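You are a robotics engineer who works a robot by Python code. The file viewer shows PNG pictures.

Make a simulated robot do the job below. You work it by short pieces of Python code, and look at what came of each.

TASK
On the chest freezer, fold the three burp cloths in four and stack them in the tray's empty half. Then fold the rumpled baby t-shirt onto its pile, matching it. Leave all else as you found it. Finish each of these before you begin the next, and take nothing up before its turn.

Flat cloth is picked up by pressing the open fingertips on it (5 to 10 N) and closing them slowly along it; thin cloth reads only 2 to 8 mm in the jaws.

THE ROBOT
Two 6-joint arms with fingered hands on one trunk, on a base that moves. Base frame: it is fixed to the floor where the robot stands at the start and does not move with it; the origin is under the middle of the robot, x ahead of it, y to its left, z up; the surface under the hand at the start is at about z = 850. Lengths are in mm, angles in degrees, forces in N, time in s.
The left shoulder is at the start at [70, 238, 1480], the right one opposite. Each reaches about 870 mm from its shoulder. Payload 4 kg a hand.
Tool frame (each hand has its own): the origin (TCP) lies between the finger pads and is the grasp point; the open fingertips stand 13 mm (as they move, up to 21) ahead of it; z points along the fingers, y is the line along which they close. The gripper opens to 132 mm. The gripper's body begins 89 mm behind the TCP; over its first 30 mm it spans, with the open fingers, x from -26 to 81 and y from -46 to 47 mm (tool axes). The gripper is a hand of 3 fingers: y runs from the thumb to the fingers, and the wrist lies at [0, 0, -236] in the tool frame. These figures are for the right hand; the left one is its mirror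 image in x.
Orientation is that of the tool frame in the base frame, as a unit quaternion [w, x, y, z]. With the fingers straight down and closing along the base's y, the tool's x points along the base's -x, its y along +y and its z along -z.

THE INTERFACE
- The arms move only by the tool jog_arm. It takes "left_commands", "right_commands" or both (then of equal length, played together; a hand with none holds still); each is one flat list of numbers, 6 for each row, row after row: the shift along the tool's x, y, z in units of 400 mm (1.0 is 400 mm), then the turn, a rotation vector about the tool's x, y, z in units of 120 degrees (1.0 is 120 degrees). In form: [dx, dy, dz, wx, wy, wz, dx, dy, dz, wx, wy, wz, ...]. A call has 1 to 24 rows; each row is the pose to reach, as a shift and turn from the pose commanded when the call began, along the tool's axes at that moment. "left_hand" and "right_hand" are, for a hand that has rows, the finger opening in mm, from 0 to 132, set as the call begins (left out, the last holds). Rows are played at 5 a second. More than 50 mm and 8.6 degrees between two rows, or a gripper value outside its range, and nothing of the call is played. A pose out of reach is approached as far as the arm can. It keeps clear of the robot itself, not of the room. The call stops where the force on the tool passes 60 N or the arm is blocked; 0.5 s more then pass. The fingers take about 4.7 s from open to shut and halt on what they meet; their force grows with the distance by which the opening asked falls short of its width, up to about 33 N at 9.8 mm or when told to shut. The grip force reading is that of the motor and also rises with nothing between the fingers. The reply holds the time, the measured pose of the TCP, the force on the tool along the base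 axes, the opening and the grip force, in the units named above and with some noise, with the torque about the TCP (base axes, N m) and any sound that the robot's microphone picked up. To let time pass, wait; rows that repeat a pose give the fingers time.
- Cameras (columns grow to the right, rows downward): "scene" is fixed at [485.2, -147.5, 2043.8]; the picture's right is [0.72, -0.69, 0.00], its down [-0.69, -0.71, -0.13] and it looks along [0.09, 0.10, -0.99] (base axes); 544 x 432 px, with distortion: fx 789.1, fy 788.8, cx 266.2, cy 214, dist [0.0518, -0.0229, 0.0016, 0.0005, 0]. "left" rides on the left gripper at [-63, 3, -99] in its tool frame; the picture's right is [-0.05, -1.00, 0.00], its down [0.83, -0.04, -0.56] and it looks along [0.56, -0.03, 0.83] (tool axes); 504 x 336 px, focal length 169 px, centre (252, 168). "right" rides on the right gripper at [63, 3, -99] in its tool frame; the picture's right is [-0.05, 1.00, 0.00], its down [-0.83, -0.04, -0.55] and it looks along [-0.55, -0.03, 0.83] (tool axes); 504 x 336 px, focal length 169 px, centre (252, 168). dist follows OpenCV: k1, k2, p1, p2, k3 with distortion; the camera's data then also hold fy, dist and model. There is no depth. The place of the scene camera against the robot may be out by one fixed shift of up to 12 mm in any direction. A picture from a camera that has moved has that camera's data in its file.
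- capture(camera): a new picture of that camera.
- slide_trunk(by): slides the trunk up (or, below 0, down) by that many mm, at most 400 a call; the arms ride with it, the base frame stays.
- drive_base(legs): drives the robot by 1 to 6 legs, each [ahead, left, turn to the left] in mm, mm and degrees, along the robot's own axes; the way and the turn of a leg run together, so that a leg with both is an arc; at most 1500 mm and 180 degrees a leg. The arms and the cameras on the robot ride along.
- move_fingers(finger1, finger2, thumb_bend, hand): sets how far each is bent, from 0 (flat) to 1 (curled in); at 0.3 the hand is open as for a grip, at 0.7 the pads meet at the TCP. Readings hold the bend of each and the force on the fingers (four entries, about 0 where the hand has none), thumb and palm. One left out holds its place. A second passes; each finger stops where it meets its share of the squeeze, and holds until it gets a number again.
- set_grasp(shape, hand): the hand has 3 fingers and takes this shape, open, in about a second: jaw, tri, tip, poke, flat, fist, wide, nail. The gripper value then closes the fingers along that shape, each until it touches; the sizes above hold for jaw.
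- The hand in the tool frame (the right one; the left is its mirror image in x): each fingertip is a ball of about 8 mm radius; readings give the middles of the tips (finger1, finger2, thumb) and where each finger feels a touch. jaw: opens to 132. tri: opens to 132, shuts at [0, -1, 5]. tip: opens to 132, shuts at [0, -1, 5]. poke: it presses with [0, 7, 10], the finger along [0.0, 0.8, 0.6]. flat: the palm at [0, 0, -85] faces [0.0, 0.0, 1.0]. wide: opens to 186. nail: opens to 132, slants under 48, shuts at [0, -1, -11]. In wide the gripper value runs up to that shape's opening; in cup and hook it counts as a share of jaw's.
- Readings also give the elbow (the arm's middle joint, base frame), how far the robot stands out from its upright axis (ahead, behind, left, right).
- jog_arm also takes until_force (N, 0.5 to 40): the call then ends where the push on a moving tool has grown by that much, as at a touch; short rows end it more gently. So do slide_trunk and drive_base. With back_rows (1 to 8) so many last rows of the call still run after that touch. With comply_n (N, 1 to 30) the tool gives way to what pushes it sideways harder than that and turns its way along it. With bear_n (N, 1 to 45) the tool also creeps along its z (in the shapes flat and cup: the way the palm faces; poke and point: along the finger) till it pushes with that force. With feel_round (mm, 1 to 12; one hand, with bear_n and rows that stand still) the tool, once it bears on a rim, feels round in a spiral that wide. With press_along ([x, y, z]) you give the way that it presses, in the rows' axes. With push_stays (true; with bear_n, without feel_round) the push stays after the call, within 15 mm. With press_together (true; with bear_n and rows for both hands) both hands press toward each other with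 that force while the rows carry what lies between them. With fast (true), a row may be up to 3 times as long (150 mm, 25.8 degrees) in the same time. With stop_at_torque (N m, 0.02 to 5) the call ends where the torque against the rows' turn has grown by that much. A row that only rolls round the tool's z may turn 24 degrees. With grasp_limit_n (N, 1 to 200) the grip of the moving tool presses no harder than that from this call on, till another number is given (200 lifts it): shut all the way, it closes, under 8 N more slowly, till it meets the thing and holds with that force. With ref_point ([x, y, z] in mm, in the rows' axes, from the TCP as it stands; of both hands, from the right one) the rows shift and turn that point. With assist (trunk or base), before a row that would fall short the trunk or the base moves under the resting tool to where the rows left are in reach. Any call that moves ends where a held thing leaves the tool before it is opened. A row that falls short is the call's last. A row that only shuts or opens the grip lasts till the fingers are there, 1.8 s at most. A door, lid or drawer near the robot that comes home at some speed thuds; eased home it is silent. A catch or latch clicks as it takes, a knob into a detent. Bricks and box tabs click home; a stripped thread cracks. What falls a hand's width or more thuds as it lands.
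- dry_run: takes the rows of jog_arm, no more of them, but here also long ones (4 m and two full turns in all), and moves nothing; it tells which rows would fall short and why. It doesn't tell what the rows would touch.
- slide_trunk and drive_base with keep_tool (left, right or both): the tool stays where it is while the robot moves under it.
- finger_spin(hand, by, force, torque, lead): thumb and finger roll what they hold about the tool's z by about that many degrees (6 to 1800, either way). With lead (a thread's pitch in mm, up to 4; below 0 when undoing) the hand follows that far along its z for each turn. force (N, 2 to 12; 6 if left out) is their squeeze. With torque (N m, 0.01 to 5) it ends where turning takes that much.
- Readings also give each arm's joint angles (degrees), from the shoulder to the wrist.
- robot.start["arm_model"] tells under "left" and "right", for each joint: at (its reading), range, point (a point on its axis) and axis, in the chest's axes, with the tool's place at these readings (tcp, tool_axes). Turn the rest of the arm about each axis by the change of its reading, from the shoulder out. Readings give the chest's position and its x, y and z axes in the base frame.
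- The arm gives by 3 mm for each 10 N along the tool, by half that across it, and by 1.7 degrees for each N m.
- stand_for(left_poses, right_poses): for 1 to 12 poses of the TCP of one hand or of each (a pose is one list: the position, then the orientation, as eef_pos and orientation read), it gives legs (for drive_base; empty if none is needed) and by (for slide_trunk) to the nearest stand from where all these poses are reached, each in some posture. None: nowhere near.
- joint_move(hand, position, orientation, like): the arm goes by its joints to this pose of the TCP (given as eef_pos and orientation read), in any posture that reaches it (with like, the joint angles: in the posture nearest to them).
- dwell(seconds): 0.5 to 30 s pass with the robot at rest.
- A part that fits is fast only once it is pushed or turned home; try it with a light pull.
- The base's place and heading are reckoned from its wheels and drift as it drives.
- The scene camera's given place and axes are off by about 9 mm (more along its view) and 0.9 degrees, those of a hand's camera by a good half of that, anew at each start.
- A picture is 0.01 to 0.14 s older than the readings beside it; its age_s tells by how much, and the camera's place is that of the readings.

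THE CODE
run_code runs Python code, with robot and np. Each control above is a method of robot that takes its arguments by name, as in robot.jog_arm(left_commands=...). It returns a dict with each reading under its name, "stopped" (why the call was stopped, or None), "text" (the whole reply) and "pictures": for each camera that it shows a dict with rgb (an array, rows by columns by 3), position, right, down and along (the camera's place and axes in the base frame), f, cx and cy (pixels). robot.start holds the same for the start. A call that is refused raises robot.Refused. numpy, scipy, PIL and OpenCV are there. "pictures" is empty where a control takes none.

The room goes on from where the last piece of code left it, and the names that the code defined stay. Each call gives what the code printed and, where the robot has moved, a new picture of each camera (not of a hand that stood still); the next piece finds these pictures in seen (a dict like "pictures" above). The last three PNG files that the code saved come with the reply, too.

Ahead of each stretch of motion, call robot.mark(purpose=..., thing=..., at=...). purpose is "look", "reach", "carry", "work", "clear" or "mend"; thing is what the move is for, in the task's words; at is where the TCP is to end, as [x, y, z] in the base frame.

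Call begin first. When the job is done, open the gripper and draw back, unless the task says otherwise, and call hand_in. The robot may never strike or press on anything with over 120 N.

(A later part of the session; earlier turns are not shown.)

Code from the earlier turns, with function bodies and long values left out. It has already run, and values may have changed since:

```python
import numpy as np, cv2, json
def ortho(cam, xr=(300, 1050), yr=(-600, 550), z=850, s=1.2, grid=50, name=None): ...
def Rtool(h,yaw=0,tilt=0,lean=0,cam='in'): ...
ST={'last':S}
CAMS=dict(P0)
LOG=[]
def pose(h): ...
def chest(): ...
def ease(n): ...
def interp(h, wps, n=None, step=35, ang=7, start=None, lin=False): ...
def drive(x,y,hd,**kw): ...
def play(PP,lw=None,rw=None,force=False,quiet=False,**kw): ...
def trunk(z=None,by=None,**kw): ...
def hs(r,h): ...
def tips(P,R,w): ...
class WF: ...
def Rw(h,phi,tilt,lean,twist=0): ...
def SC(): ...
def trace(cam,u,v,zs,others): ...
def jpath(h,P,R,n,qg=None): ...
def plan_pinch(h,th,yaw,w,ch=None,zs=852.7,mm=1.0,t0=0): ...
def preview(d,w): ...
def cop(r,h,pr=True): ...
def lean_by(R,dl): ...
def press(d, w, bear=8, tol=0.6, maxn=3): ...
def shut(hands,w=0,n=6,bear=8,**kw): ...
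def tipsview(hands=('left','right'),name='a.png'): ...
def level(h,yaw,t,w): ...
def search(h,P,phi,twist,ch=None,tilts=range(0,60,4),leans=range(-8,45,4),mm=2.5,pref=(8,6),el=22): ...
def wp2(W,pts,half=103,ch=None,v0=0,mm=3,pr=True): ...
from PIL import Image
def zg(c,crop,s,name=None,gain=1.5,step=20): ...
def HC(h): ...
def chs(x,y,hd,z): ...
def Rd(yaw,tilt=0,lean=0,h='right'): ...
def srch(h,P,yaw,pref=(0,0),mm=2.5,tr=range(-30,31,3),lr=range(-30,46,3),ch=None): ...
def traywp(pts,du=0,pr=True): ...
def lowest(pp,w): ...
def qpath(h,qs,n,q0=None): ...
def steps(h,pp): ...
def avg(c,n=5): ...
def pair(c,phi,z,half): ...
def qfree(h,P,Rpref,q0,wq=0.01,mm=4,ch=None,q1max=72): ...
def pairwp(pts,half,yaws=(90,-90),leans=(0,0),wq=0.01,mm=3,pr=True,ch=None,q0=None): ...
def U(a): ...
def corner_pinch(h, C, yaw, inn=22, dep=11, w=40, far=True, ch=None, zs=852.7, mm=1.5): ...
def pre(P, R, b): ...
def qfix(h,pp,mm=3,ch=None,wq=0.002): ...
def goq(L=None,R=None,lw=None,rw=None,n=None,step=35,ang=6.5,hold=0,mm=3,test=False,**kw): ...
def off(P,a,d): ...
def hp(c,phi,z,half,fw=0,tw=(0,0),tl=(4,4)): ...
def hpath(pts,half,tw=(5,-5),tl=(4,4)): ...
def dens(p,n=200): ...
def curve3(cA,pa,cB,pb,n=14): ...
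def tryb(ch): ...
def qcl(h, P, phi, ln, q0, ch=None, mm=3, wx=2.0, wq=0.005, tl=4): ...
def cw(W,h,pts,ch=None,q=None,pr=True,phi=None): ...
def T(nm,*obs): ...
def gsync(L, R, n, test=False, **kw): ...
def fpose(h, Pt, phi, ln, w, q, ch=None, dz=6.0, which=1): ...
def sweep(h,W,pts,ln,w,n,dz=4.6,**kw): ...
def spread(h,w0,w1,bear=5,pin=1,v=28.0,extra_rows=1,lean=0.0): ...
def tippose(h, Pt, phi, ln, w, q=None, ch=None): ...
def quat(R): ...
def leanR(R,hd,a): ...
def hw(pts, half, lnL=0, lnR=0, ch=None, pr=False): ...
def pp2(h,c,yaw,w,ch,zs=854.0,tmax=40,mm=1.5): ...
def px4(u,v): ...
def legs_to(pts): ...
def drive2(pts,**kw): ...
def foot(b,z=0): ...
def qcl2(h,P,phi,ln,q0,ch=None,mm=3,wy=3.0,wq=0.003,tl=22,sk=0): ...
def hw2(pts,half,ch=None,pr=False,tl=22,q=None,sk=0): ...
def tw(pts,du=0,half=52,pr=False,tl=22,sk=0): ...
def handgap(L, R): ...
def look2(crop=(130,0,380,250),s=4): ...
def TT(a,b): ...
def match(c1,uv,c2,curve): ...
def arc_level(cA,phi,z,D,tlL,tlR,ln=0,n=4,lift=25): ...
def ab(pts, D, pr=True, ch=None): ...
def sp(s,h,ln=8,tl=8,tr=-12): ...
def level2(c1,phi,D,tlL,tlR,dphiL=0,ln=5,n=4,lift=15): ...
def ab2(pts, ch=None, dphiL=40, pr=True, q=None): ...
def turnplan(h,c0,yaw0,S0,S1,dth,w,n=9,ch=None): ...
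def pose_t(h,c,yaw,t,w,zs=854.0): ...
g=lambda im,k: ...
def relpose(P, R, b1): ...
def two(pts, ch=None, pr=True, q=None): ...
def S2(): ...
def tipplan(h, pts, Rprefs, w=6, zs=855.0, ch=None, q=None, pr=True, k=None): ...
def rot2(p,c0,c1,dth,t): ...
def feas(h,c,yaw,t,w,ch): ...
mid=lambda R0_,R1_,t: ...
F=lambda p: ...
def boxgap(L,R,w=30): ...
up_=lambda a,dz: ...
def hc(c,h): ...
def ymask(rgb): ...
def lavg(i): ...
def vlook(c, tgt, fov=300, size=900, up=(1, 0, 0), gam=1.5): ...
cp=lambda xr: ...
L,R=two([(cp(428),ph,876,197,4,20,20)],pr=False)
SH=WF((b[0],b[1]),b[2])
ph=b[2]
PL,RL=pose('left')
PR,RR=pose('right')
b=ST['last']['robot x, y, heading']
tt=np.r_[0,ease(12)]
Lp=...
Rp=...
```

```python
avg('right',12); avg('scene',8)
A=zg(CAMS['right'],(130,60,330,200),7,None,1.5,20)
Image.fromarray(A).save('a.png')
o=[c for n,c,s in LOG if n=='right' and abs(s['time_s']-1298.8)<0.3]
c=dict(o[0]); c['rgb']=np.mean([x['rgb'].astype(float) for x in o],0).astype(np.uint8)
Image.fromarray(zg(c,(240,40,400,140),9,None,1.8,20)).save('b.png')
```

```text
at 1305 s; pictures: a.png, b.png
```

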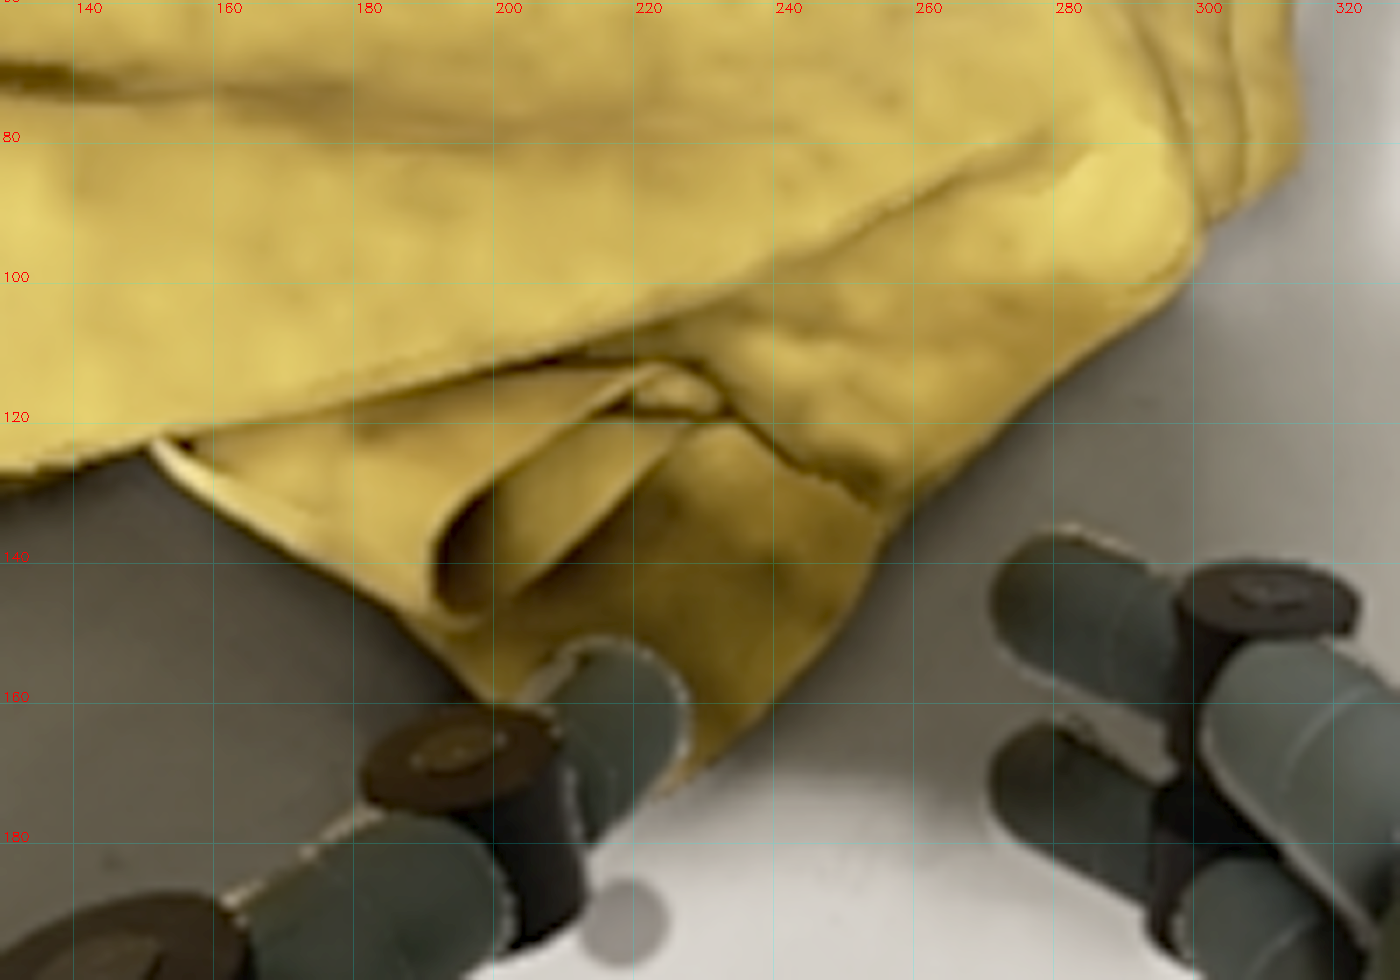

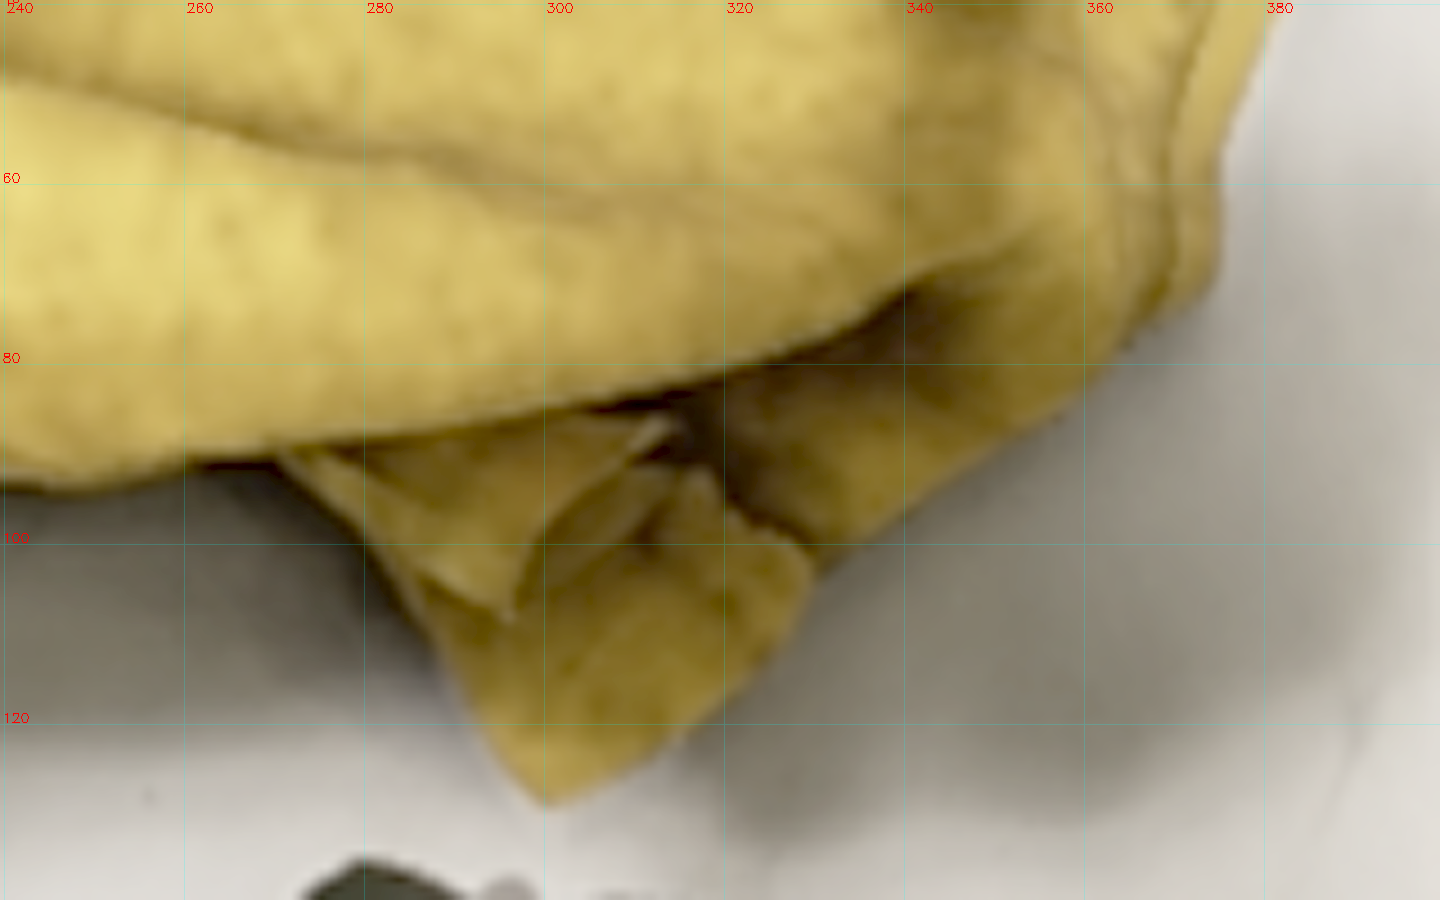

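```python
tt=np.r_[0,ease(12)]
Lp=tipplan('left',[np.array([682,204])+t*np.array([52,8]) for t in tt],[Rtool('left',4,6,18+6*t) for t in tt],w=32,zs=854.5,k=2,pr=False)
Rp=tipplan('right',[np.array([666,-80])+t*np.array([82,-42]) for t in tt],[Rtool('right',4,24-8*t,18+6*t) for t in tt],w=32,zs=854.5,k=2,pr=False)
r=goq(L=[up_(Lp[0],10)],R=[up_(Rp[0],10)],quiet=True,n=3)
r=play({'left':interp('left',[Lp[0]],2)+[Lp[0]]*2,'right':interp('right',[Rp[0]],2)+[Rp[0]]*2},quiet=True,bear_n=4)
robot.mark(purpose='work',thing='baby t-shirt: stretch it flat',at=[float(x) for x in Rp[-1][0]])
r=play({'left':Lp[1:],'right':Rp[1:]},bear_n=4)
avg('scene',6); avg('right',6)
Image.fromarray(g(ortho(S2(),xr=(480,860),yr=(-180,270),z=857,s=3.4,grid=20),1.3)).save('a.png')
Image.fromarray(zg(CAMS['right'],(60,0,360,220),5,None,1.5,20)).save('b.png')
```

```text
NOTE ["left joints allow a turn about the tool's z of: [170.0, -170.0]", "right joints allow a turn about the tool's z of: [170.0, -160.0]"]
t 1310.6 stopped None
  left [754.7, 214.4, 876.1] F [-0.3, -0.1, 2.3] w 31.0 gf 0.0 q [31.7, -1.9, 0.0, 59.1, 4.1, -66.9, -1.5]
  right [766.3, -124.0, 878.5] F [-0.5, 0.6, 1.4] w 32.1 gf 0.0 q [29.5, -3.6, 0.0, 61.5, 13.6, -67.4, -4.8]
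at 1311 s; pictures: scene, right, left, a.png, b.png
```

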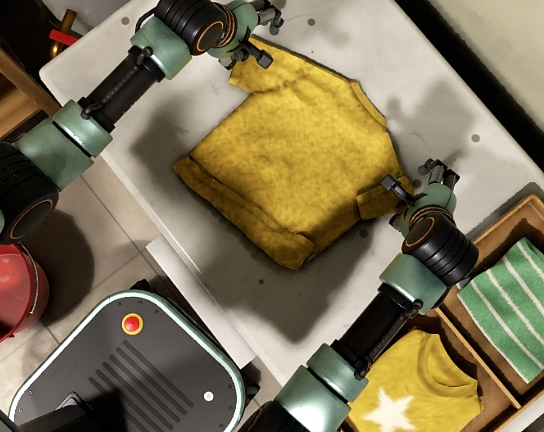

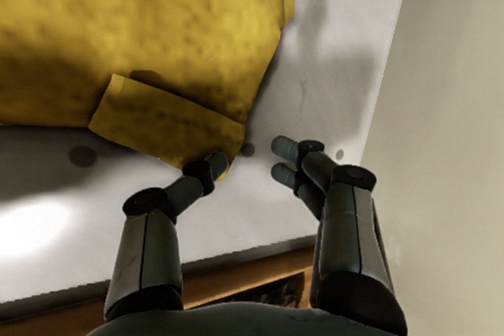

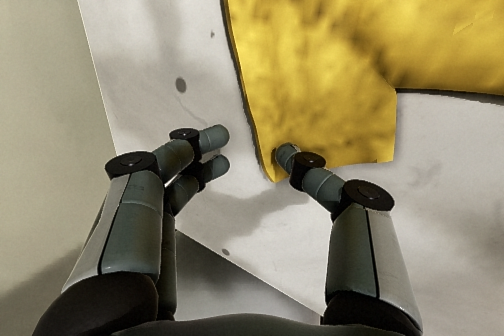

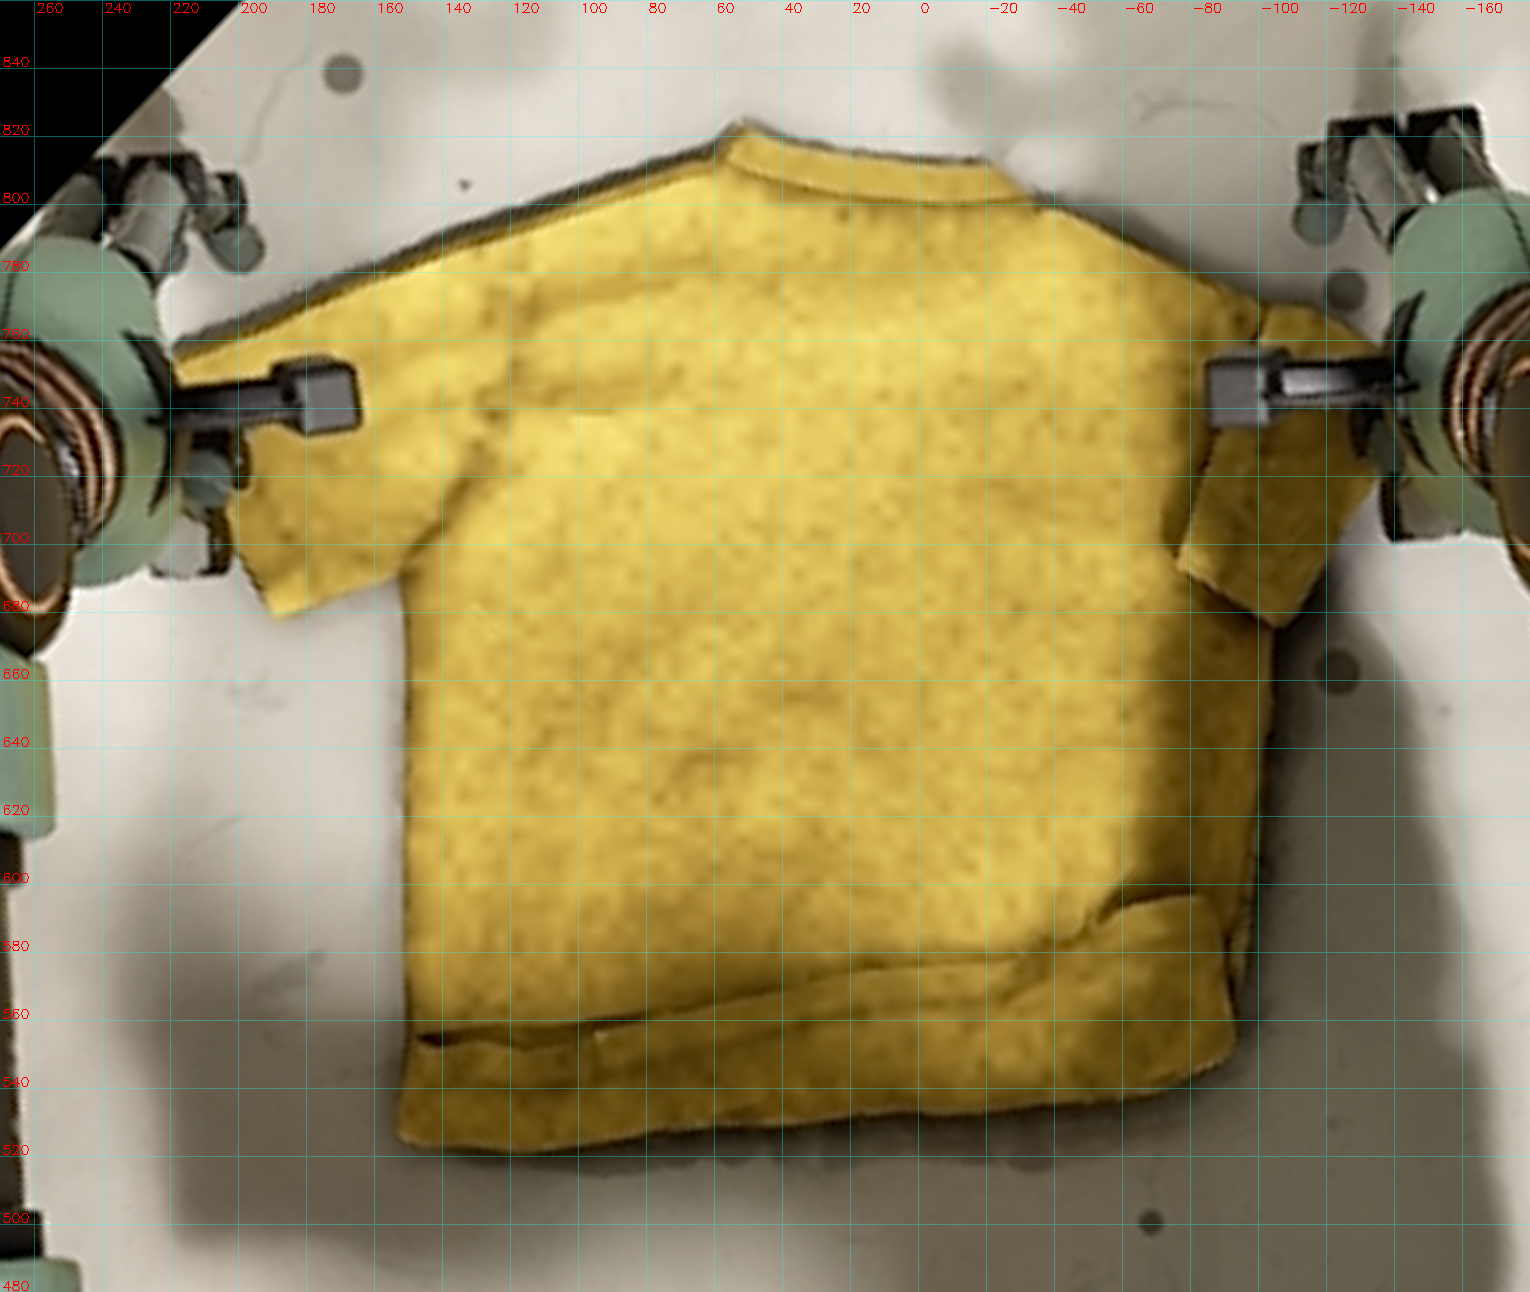

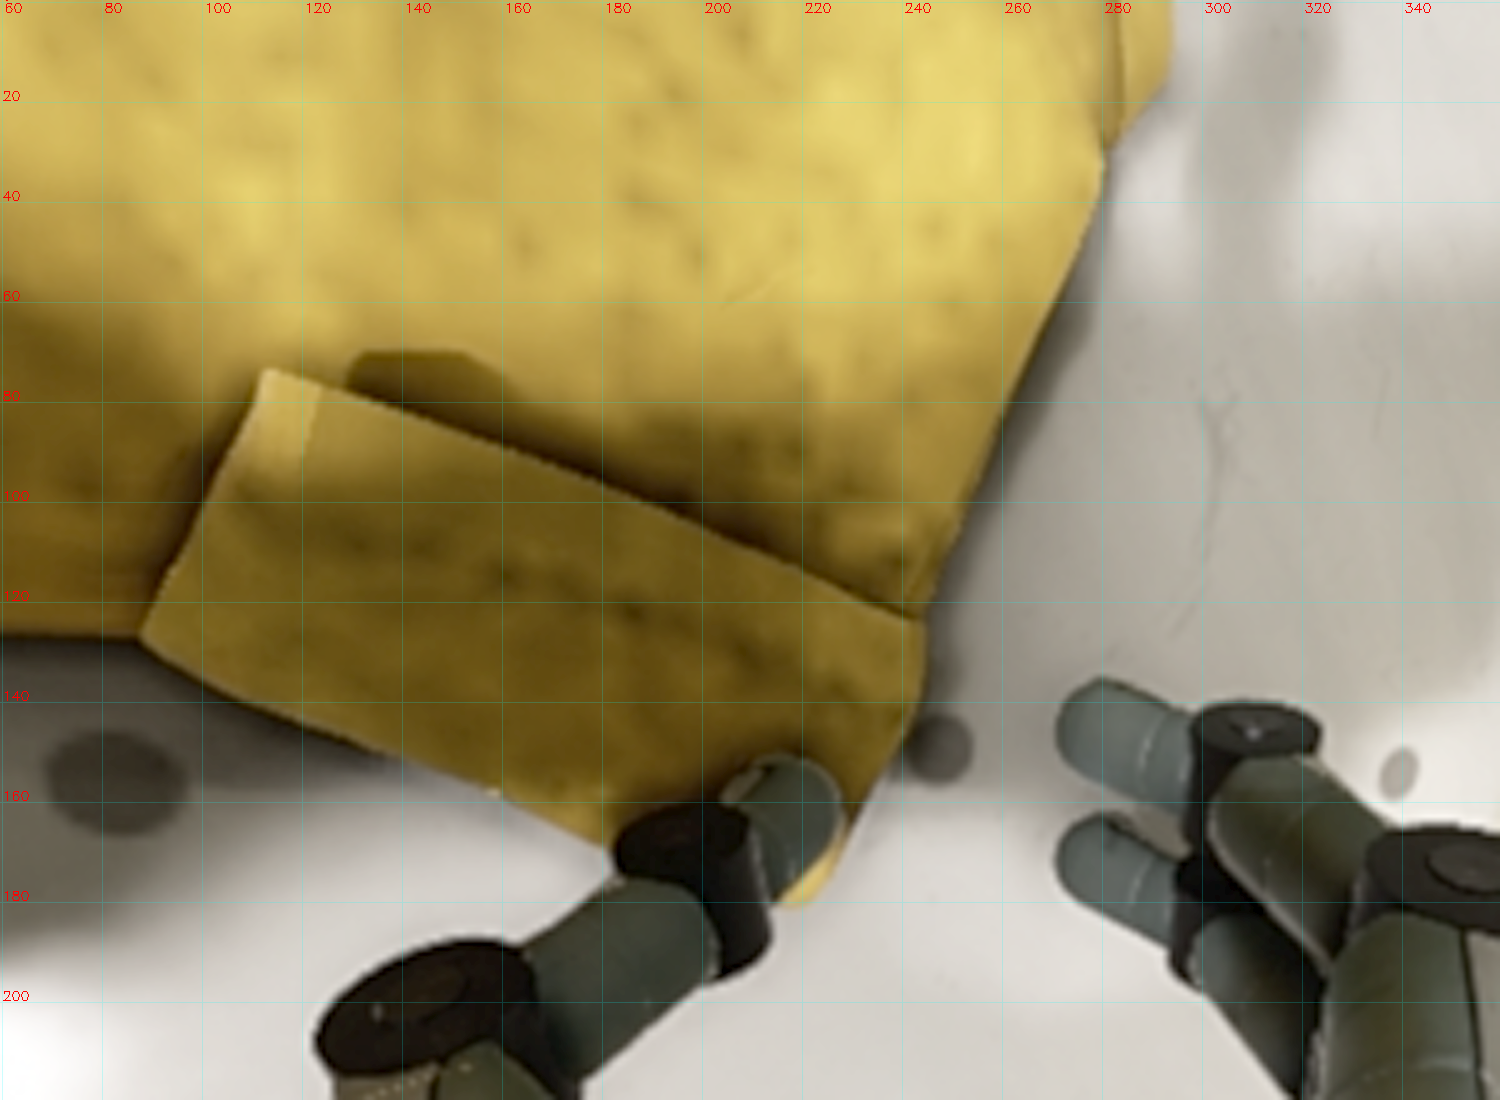

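```python
ch=chest()
for h,c in (('left',(560,118)),('left',(525,118)),('right',(600,-66)),('right',(550,-66))):
    a=pp2(h,c,0,40,ch,zs=855); print(h,c,a and a[2])
A=pose_t('left',(560,122),0,18,14,zs=856); B=pose_t('right',(600,-64),0,26,14,zs=856)
robot.mark(purpose='reach',thing='baby t-shirt: the flap at its hem',at=[560.,122.,868.])
pl,pr_=pose('left'),pose('right')
r=goq([up_(pl,20),up_(A,38)],[up_(pr_,20),up_(B,38)],lw=14,rw=14,step=30)
avg('left',6); avg('right',6)
Image.fromarray(np.hstack([g(ortho(HC(h),xr=(490,660),yr=yr,z=858,s=5.5,grid=10),1.6) for h,yr in (('left',(10,180)),('right',(-120,50)))])).save('a.png')
```

```text
left (560, 118) 20
left (525, 118) 20
right (600, -66) 30
right (550, -66) 32
left dev max 2 end 2 (np.float64(42.3), np.float64(3.6))
right dev max 7 end 7 (np.float64(35.1), np.float64(5.6))
NOTE ["left joints allow a turn about the tool's z of: [170.0, -170.0]", "right joints allow a turn about the tool's z of: [160.0, -170.0]"]
t 1313.0 stopped None
  left [559.6, 123.0, 907.7] F [0.1, -0.2, 0.2] w 13.9 gf 0.0 q [8.3, -6.7, 0.0, 98.9, 14.2, -102.0, -0.7]
  right [598.9, -66.2, 908.5] F [0.0, 0.3, -0.9] w 14.2 gf 0.1 q [10.3, -6.8, 0.0, 92.4, 25.4, -93.7, 5.9]
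at 1313 s; pictures: scene, right, left, a.png
```

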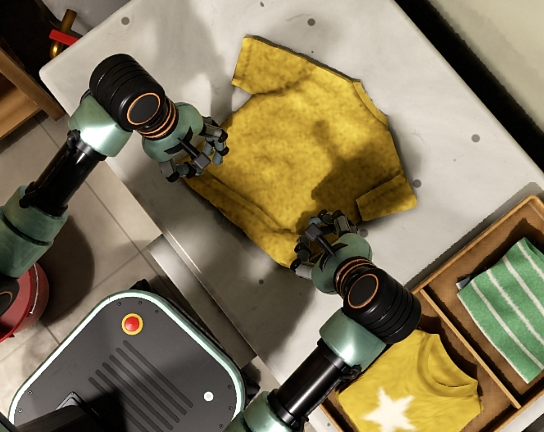

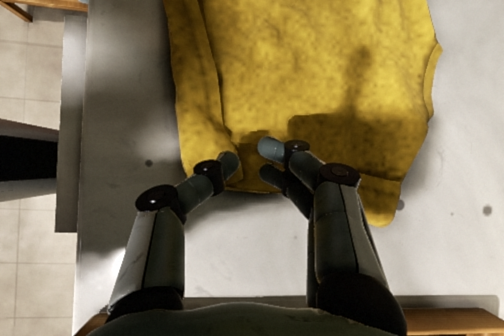

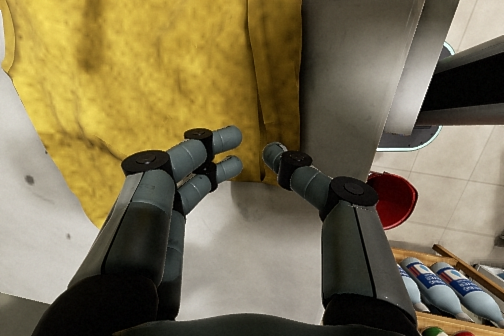

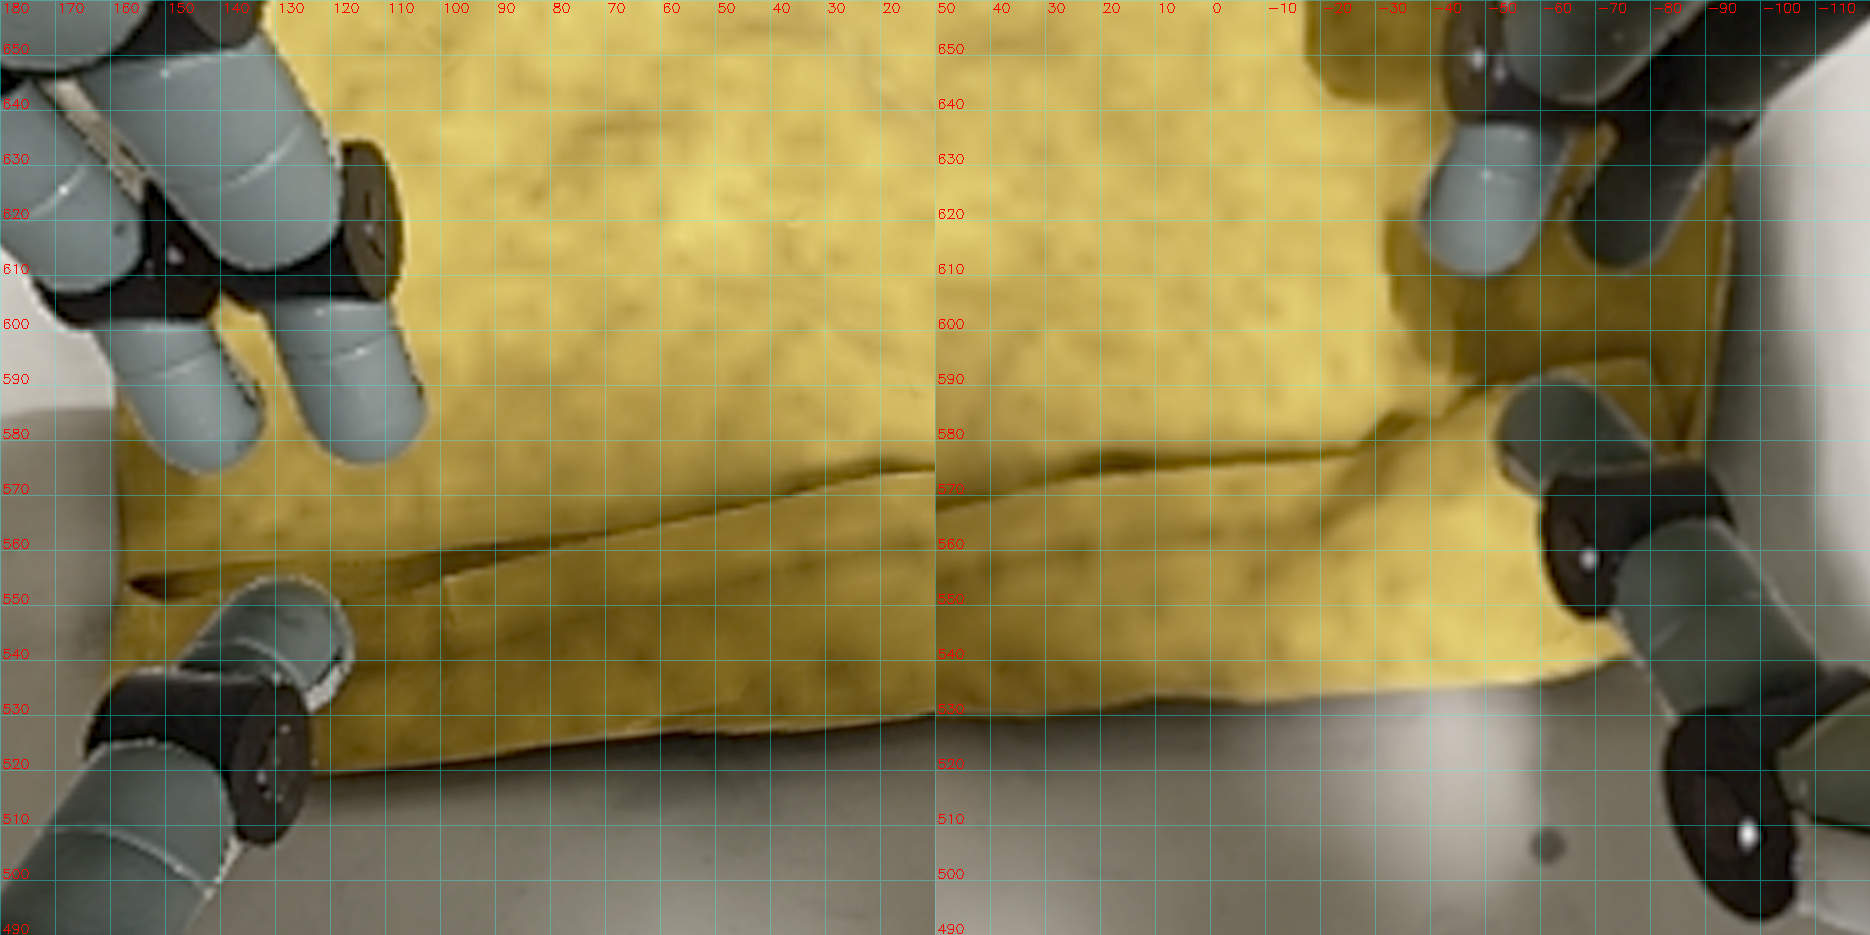

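```python
import inspect
avg('scene',4)
im=ortho(S2(),(420,900),(-480,330),852,1.6,50); Image.fromarray(g(im,0.9)).save('b.png')
look2((100,0,400,260),3)
print(pose('left'),pose('right'))
```

```text
(array([559.6, 123. , 907.7]), array([[ 0.03226523,  0.99442171,  0.10042117],
       [ 0.93837073,  0.00445383, -0.3456017 ],
       [-0.34412109,  0.10538321, -0.93299253]])) (array([598.9, -66.2, 908.5]), array([[-0.07020478,  0.99399691,  0.08391327],
       [ 0.84140114,  0.01382052,  0.54023432],
       [ 0.53583152,  0.10853175, -0.83732039]]))
at 1313 s; pictures: b.png, a.png
```

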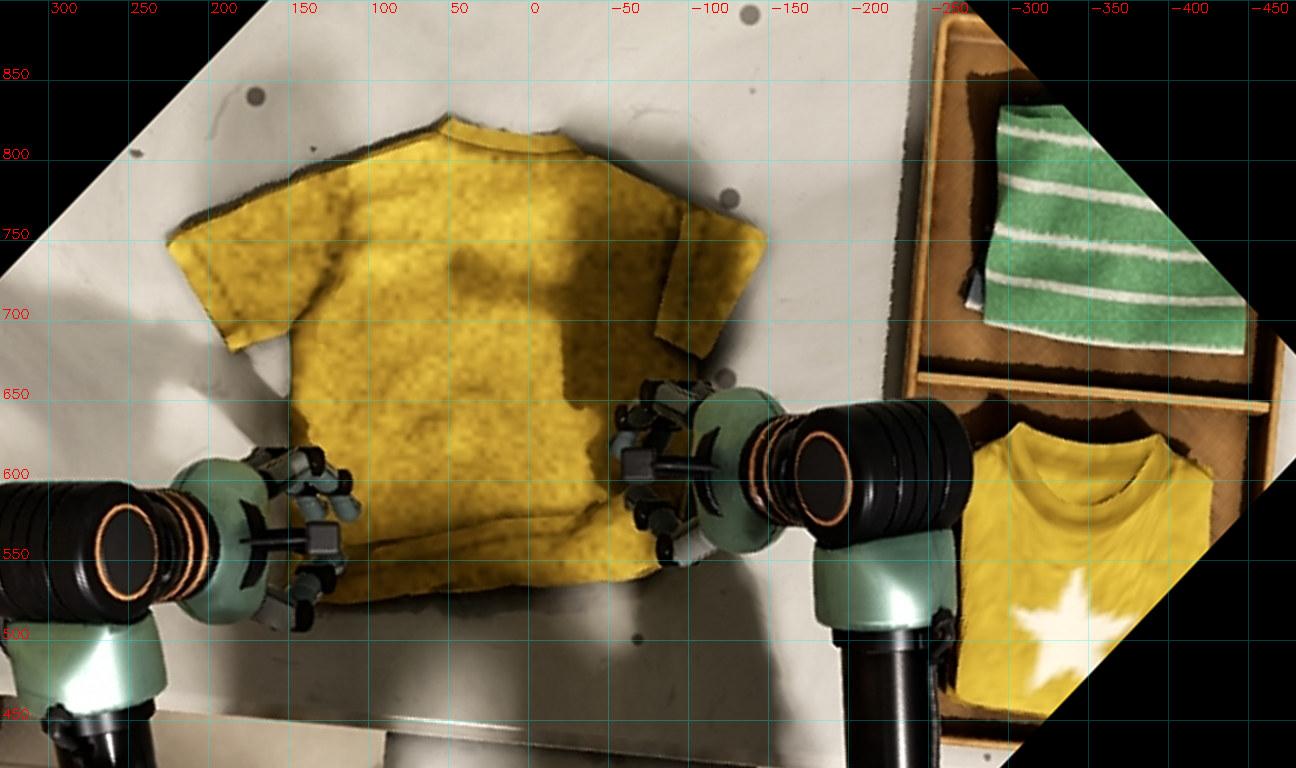

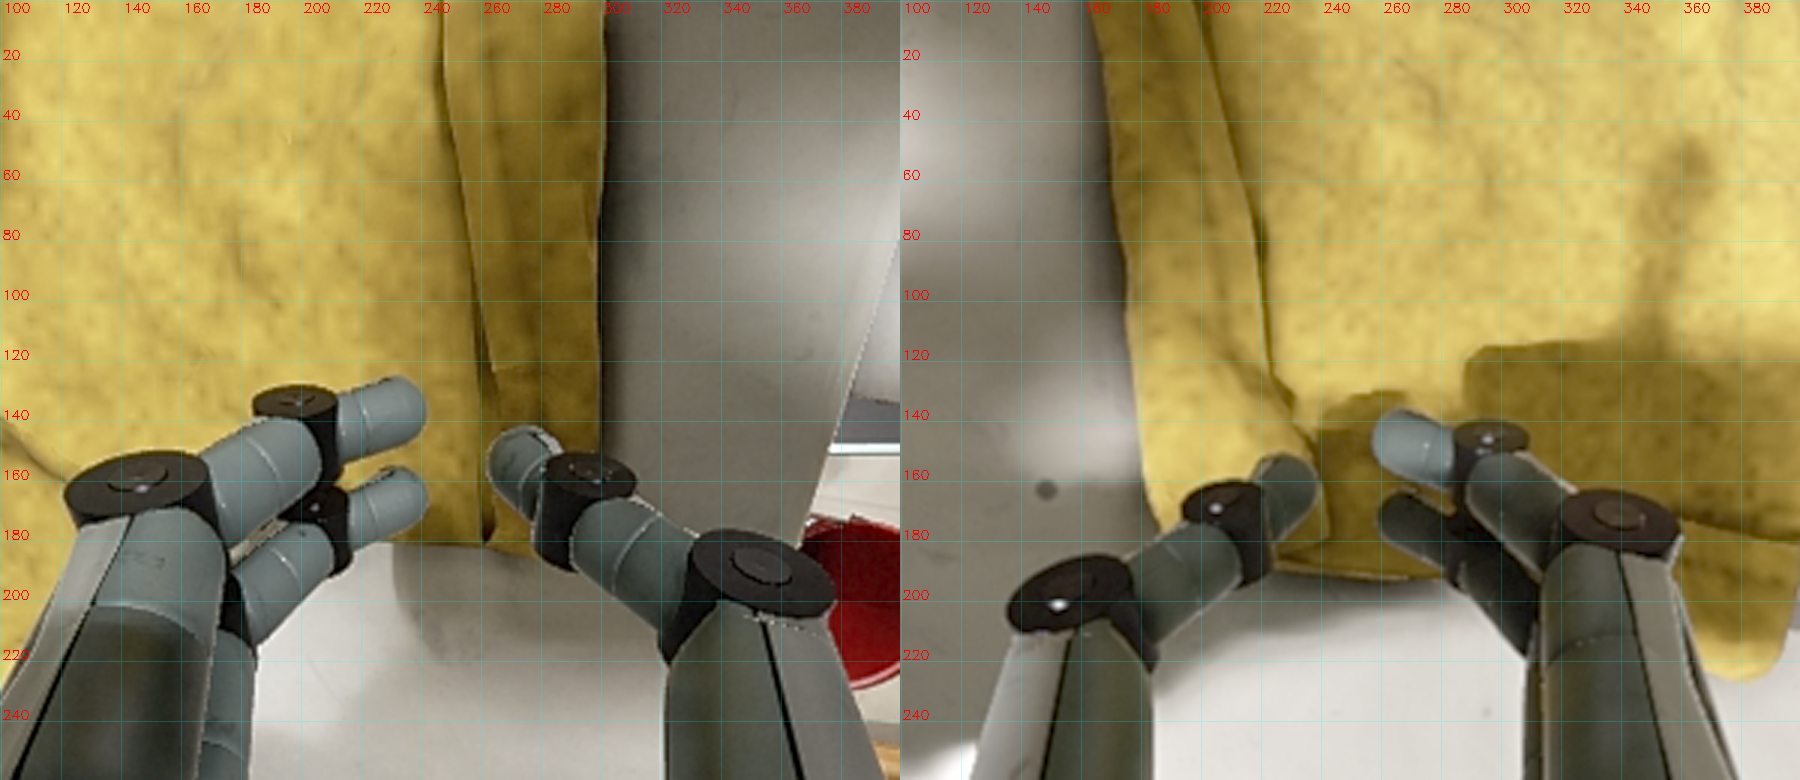

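```python
import linecache
ks=sorted([k for k in linecache.cache if k.startswith('code')],key=lambda k:int(k[4:]))
print(ks[-3:])
n=0
for k in ks[::-1]:
    src=''.join(linecache.cache[k][2])
    if 'press(' in src and 'def press' not in src and 'linecache' not in src:
        print('#####',k); print(src); n+=1
        if n>=3: break
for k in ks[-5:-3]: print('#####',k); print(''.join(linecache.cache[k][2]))
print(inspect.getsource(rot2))
```

```text
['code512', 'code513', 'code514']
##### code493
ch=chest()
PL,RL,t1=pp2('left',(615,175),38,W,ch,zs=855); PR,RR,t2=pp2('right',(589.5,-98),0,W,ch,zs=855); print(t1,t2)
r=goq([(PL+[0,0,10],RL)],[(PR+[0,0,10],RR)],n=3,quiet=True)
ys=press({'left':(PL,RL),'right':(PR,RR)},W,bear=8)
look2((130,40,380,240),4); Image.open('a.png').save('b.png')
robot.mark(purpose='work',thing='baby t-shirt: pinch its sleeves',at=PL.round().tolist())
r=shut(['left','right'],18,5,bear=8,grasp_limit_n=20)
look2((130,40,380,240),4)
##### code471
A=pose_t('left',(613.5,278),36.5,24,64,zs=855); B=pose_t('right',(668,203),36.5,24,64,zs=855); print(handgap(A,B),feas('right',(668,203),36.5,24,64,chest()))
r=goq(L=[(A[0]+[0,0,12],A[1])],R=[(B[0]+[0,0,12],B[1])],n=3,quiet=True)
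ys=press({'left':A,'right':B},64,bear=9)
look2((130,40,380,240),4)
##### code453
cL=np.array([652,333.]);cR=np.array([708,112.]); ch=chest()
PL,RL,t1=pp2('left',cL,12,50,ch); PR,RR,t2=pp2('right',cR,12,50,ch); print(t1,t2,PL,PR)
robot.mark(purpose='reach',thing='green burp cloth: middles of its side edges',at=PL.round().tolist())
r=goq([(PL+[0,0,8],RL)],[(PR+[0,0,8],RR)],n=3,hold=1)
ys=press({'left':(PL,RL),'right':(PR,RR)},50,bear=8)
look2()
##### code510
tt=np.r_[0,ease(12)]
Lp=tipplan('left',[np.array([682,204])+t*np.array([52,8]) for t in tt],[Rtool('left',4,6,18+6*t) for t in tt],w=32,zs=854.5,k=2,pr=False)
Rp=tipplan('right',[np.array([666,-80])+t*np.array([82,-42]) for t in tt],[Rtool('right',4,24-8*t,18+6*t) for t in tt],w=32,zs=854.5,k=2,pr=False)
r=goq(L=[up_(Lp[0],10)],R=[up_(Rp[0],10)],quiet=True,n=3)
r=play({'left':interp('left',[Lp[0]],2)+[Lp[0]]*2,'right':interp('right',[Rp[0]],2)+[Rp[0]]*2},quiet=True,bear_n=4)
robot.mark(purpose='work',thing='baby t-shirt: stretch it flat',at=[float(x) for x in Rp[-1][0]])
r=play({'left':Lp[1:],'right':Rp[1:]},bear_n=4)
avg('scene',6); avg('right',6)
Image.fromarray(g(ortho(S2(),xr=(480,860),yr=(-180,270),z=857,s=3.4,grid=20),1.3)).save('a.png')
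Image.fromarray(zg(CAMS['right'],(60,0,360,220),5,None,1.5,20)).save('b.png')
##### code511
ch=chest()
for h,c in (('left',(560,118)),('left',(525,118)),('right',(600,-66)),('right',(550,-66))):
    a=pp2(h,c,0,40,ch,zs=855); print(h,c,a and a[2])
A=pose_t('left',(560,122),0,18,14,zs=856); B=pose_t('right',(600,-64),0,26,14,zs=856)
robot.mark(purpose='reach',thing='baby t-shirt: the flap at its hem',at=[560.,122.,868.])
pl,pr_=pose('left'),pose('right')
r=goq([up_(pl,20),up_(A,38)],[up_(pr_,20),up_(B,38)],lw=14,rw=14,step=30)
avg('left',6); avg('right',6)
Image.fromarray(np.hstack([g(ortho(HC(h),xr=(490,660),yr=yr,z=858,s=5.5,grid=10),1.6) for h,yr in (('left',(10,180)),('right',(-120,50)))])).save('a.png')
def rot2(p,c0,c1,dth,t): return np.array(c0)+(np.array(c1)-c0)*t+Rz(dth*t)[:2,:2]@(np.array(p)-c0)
at 1313 s; pictures: none, as the robot has not moved
```

```python
A=pose_t('left',(561.5,124),0,20,14,zs=856); B=pose_t('right',(601.5,-64),0,32,14,zs=856)
print(tips(*A,14).round(1),tips(*B,14).round(1))
robot.mark(purpose='reach',thing='baby t-shirt: the flap at its hem',at=[float(x) for x in A[0]])
r=goq([up_(A,10)],[up_(B,10)],n=3,quiet=True)
ys=press({'left':A,'right':B},14,bear=6,maxn=1)
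look2((130,40,380,240),4)
for h in ('left','right'): hs(ST['last'],h)
```

```text
[[577.4 134.7 864. ]
 [576.5 112.5 872. ]
 [546.  124.  865.5]] [[615.7 -53.4 876.3]
 [617.8 -73.4 864. ]
 [586.  -64.  865.8]]
   left cop -21.4 Fz -5.1 z 868.7 lean 6.7 w 15.0 ff [0.0, 0.0, 0.0, 0.1, 0.0, 0.1]
   right cop -20.9 Fz -6.3 z 869.4 lean 10.0 w 14.4 ff [0.0, 0.0, 0.0, 0.0, 0.0, 0.0]
   left cop -13.4 Fz -5.9 z 868.2 lean 4.3 w 15.2 ff [0.0, 0.0, 0.1, 0.0, 0.0, 0.1]
   right cop -11.5 Fz -6.7 z 869.5 lean 7.9 w 14.6 ff [0.1, 0.0, 0.0, 0.1, 0.0, 0.0]
left [562.6, 123.1, 868.2] F [0.3, 0.8, 6.7] w 15.2 gf 0.1 ff [0.0, 0.0, 0.1, 0.0, 0.0, 0.1] tips [[-12.6, 15.2, 4.5], [12.1, 15.6, 5.4], [0.3, -15.9, 3.8]] touch [None, None, [5.4, -26.6, 14.7]]
right [603.5, -61.3, 869.5] F [1.0, -0.7, 7.0] w 14.6 gf 0.1 ff [0.1, 0.0, 0.0, 0.1, 0.0, 0.0] tips [[12.0, 14.8, 4.9], [-12.0, 15.3, 4.9], [-0.1, -15.6, 4.3]] touch [None, [-15.6, 24.1, 13.8], None]
at 1318 s; pictures: scene, right, left, a.png
```

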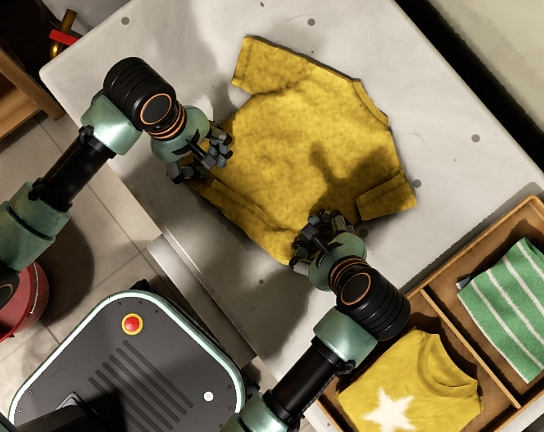

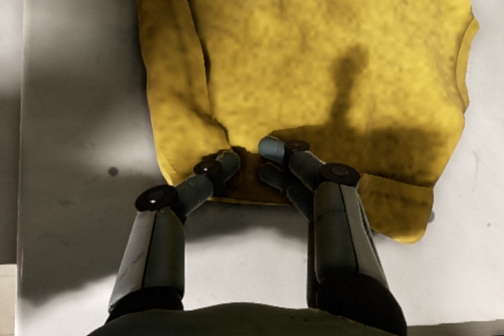

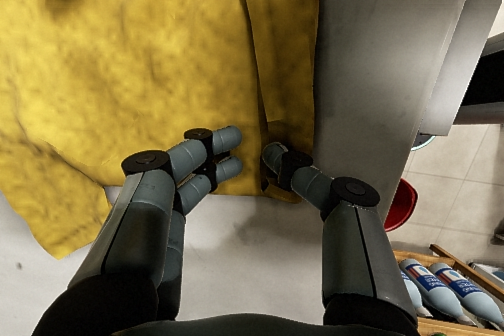

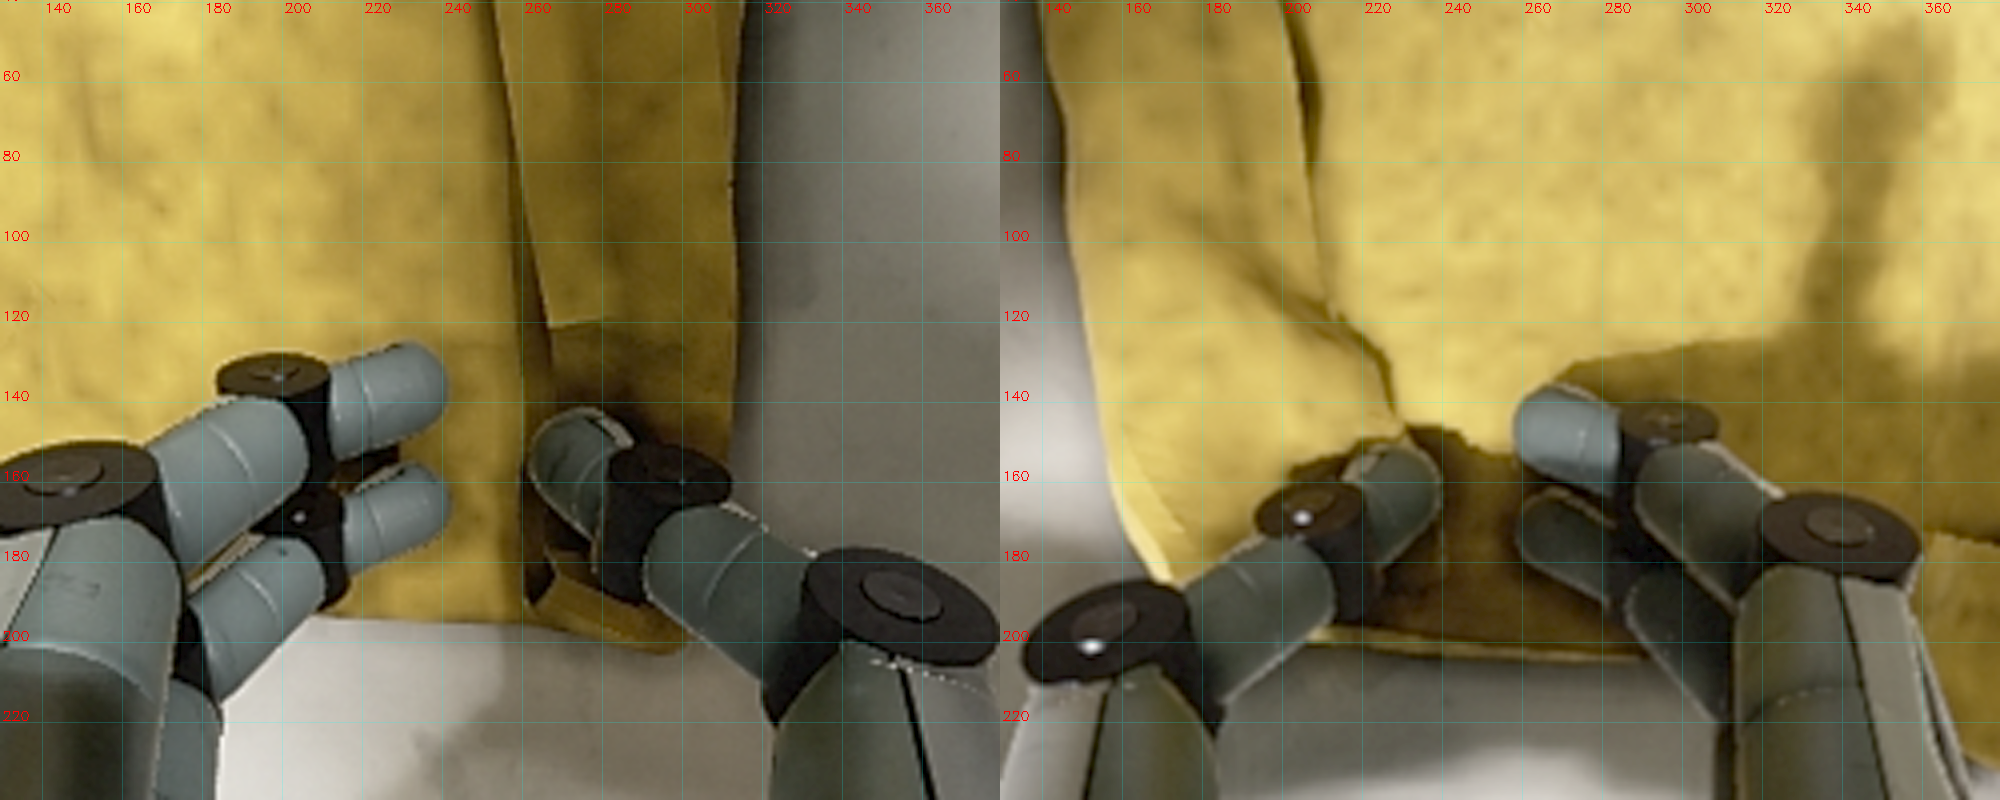

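```python
def lev2(h,yaw,t,w,dl):
    off=-0.5 if h=='left' else -1.0
    return Rtool(h,yaw,t,np.degrees(np.arcsin((11.8*abs(np.sin(np.radians(t)))+off-dl)/(w+17))))
def spread(h,w0,w1,n,t,dl,yaw=0):
    P,R=pose(h); T=tips(P,R,w0); j=T[:2,2].argmin(); F=T[j]; out=[]
    for i in range(1,n+1):
        w=min(w1,w0+5.6*i); R_=lev2(h,yaw,t,w,dl); out.append((F-tips((0,0,0),R_,w)[j],R_))
    return out
robot.mark(purpose='work',thing='baby t-shirt: unroll the flap at its hem',at=[530.,123.,868.])
PP={'left':spread('left',15,36,5,20,2.2),'right':spread('right',14.5,42,5,32,2.2)}
r=play(PP,lw=36,rw=42,quiet=True,bear_n=6)
for h in PP: cop(r,h); hs(r,h)
look2((130,40,380,240),4)
```

```text
left cop -8.6 Fz -2.9 z 866.2 lean 1.6 w 20.9 ff [0.0, 0.0, 0.0, 0.1, 0.1, 0.0]
left [551.9, 122.9, 866.2] F [0.8, 0.9, 3.5] w 20.9 gf 4.2 ff [0.0, 0.0, 0.0, 0.1, 0.1, 0.0] tips [[-11.5, 11.3, 2.7], [12.2, 12.9, 1.6], [-0.8, -13.2, 0.5]] touch None
   right cop 5.7 Fz -4.9 z 867.9 lean 3.4 w 24.1 ff [0.1, 2.4, 0.1, 0.0, 0.0, 0.1]
right [591.1, -60.2, 867.9] F [2.1, -0.4, 5.0] w 24.1 gf 4.7 ff [0.1, 2.4, 0.1, 0.0, 0.0, 0.1] tips [[11.8, 10.8, 2.1], [-11.3, 16.7, 2.4], [-0.1, -14.1, 0.6]] touch [None, [-16.2, 12.4, 11.1], None]
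at 1319 s; pictures: scene, right, left, a.png
```

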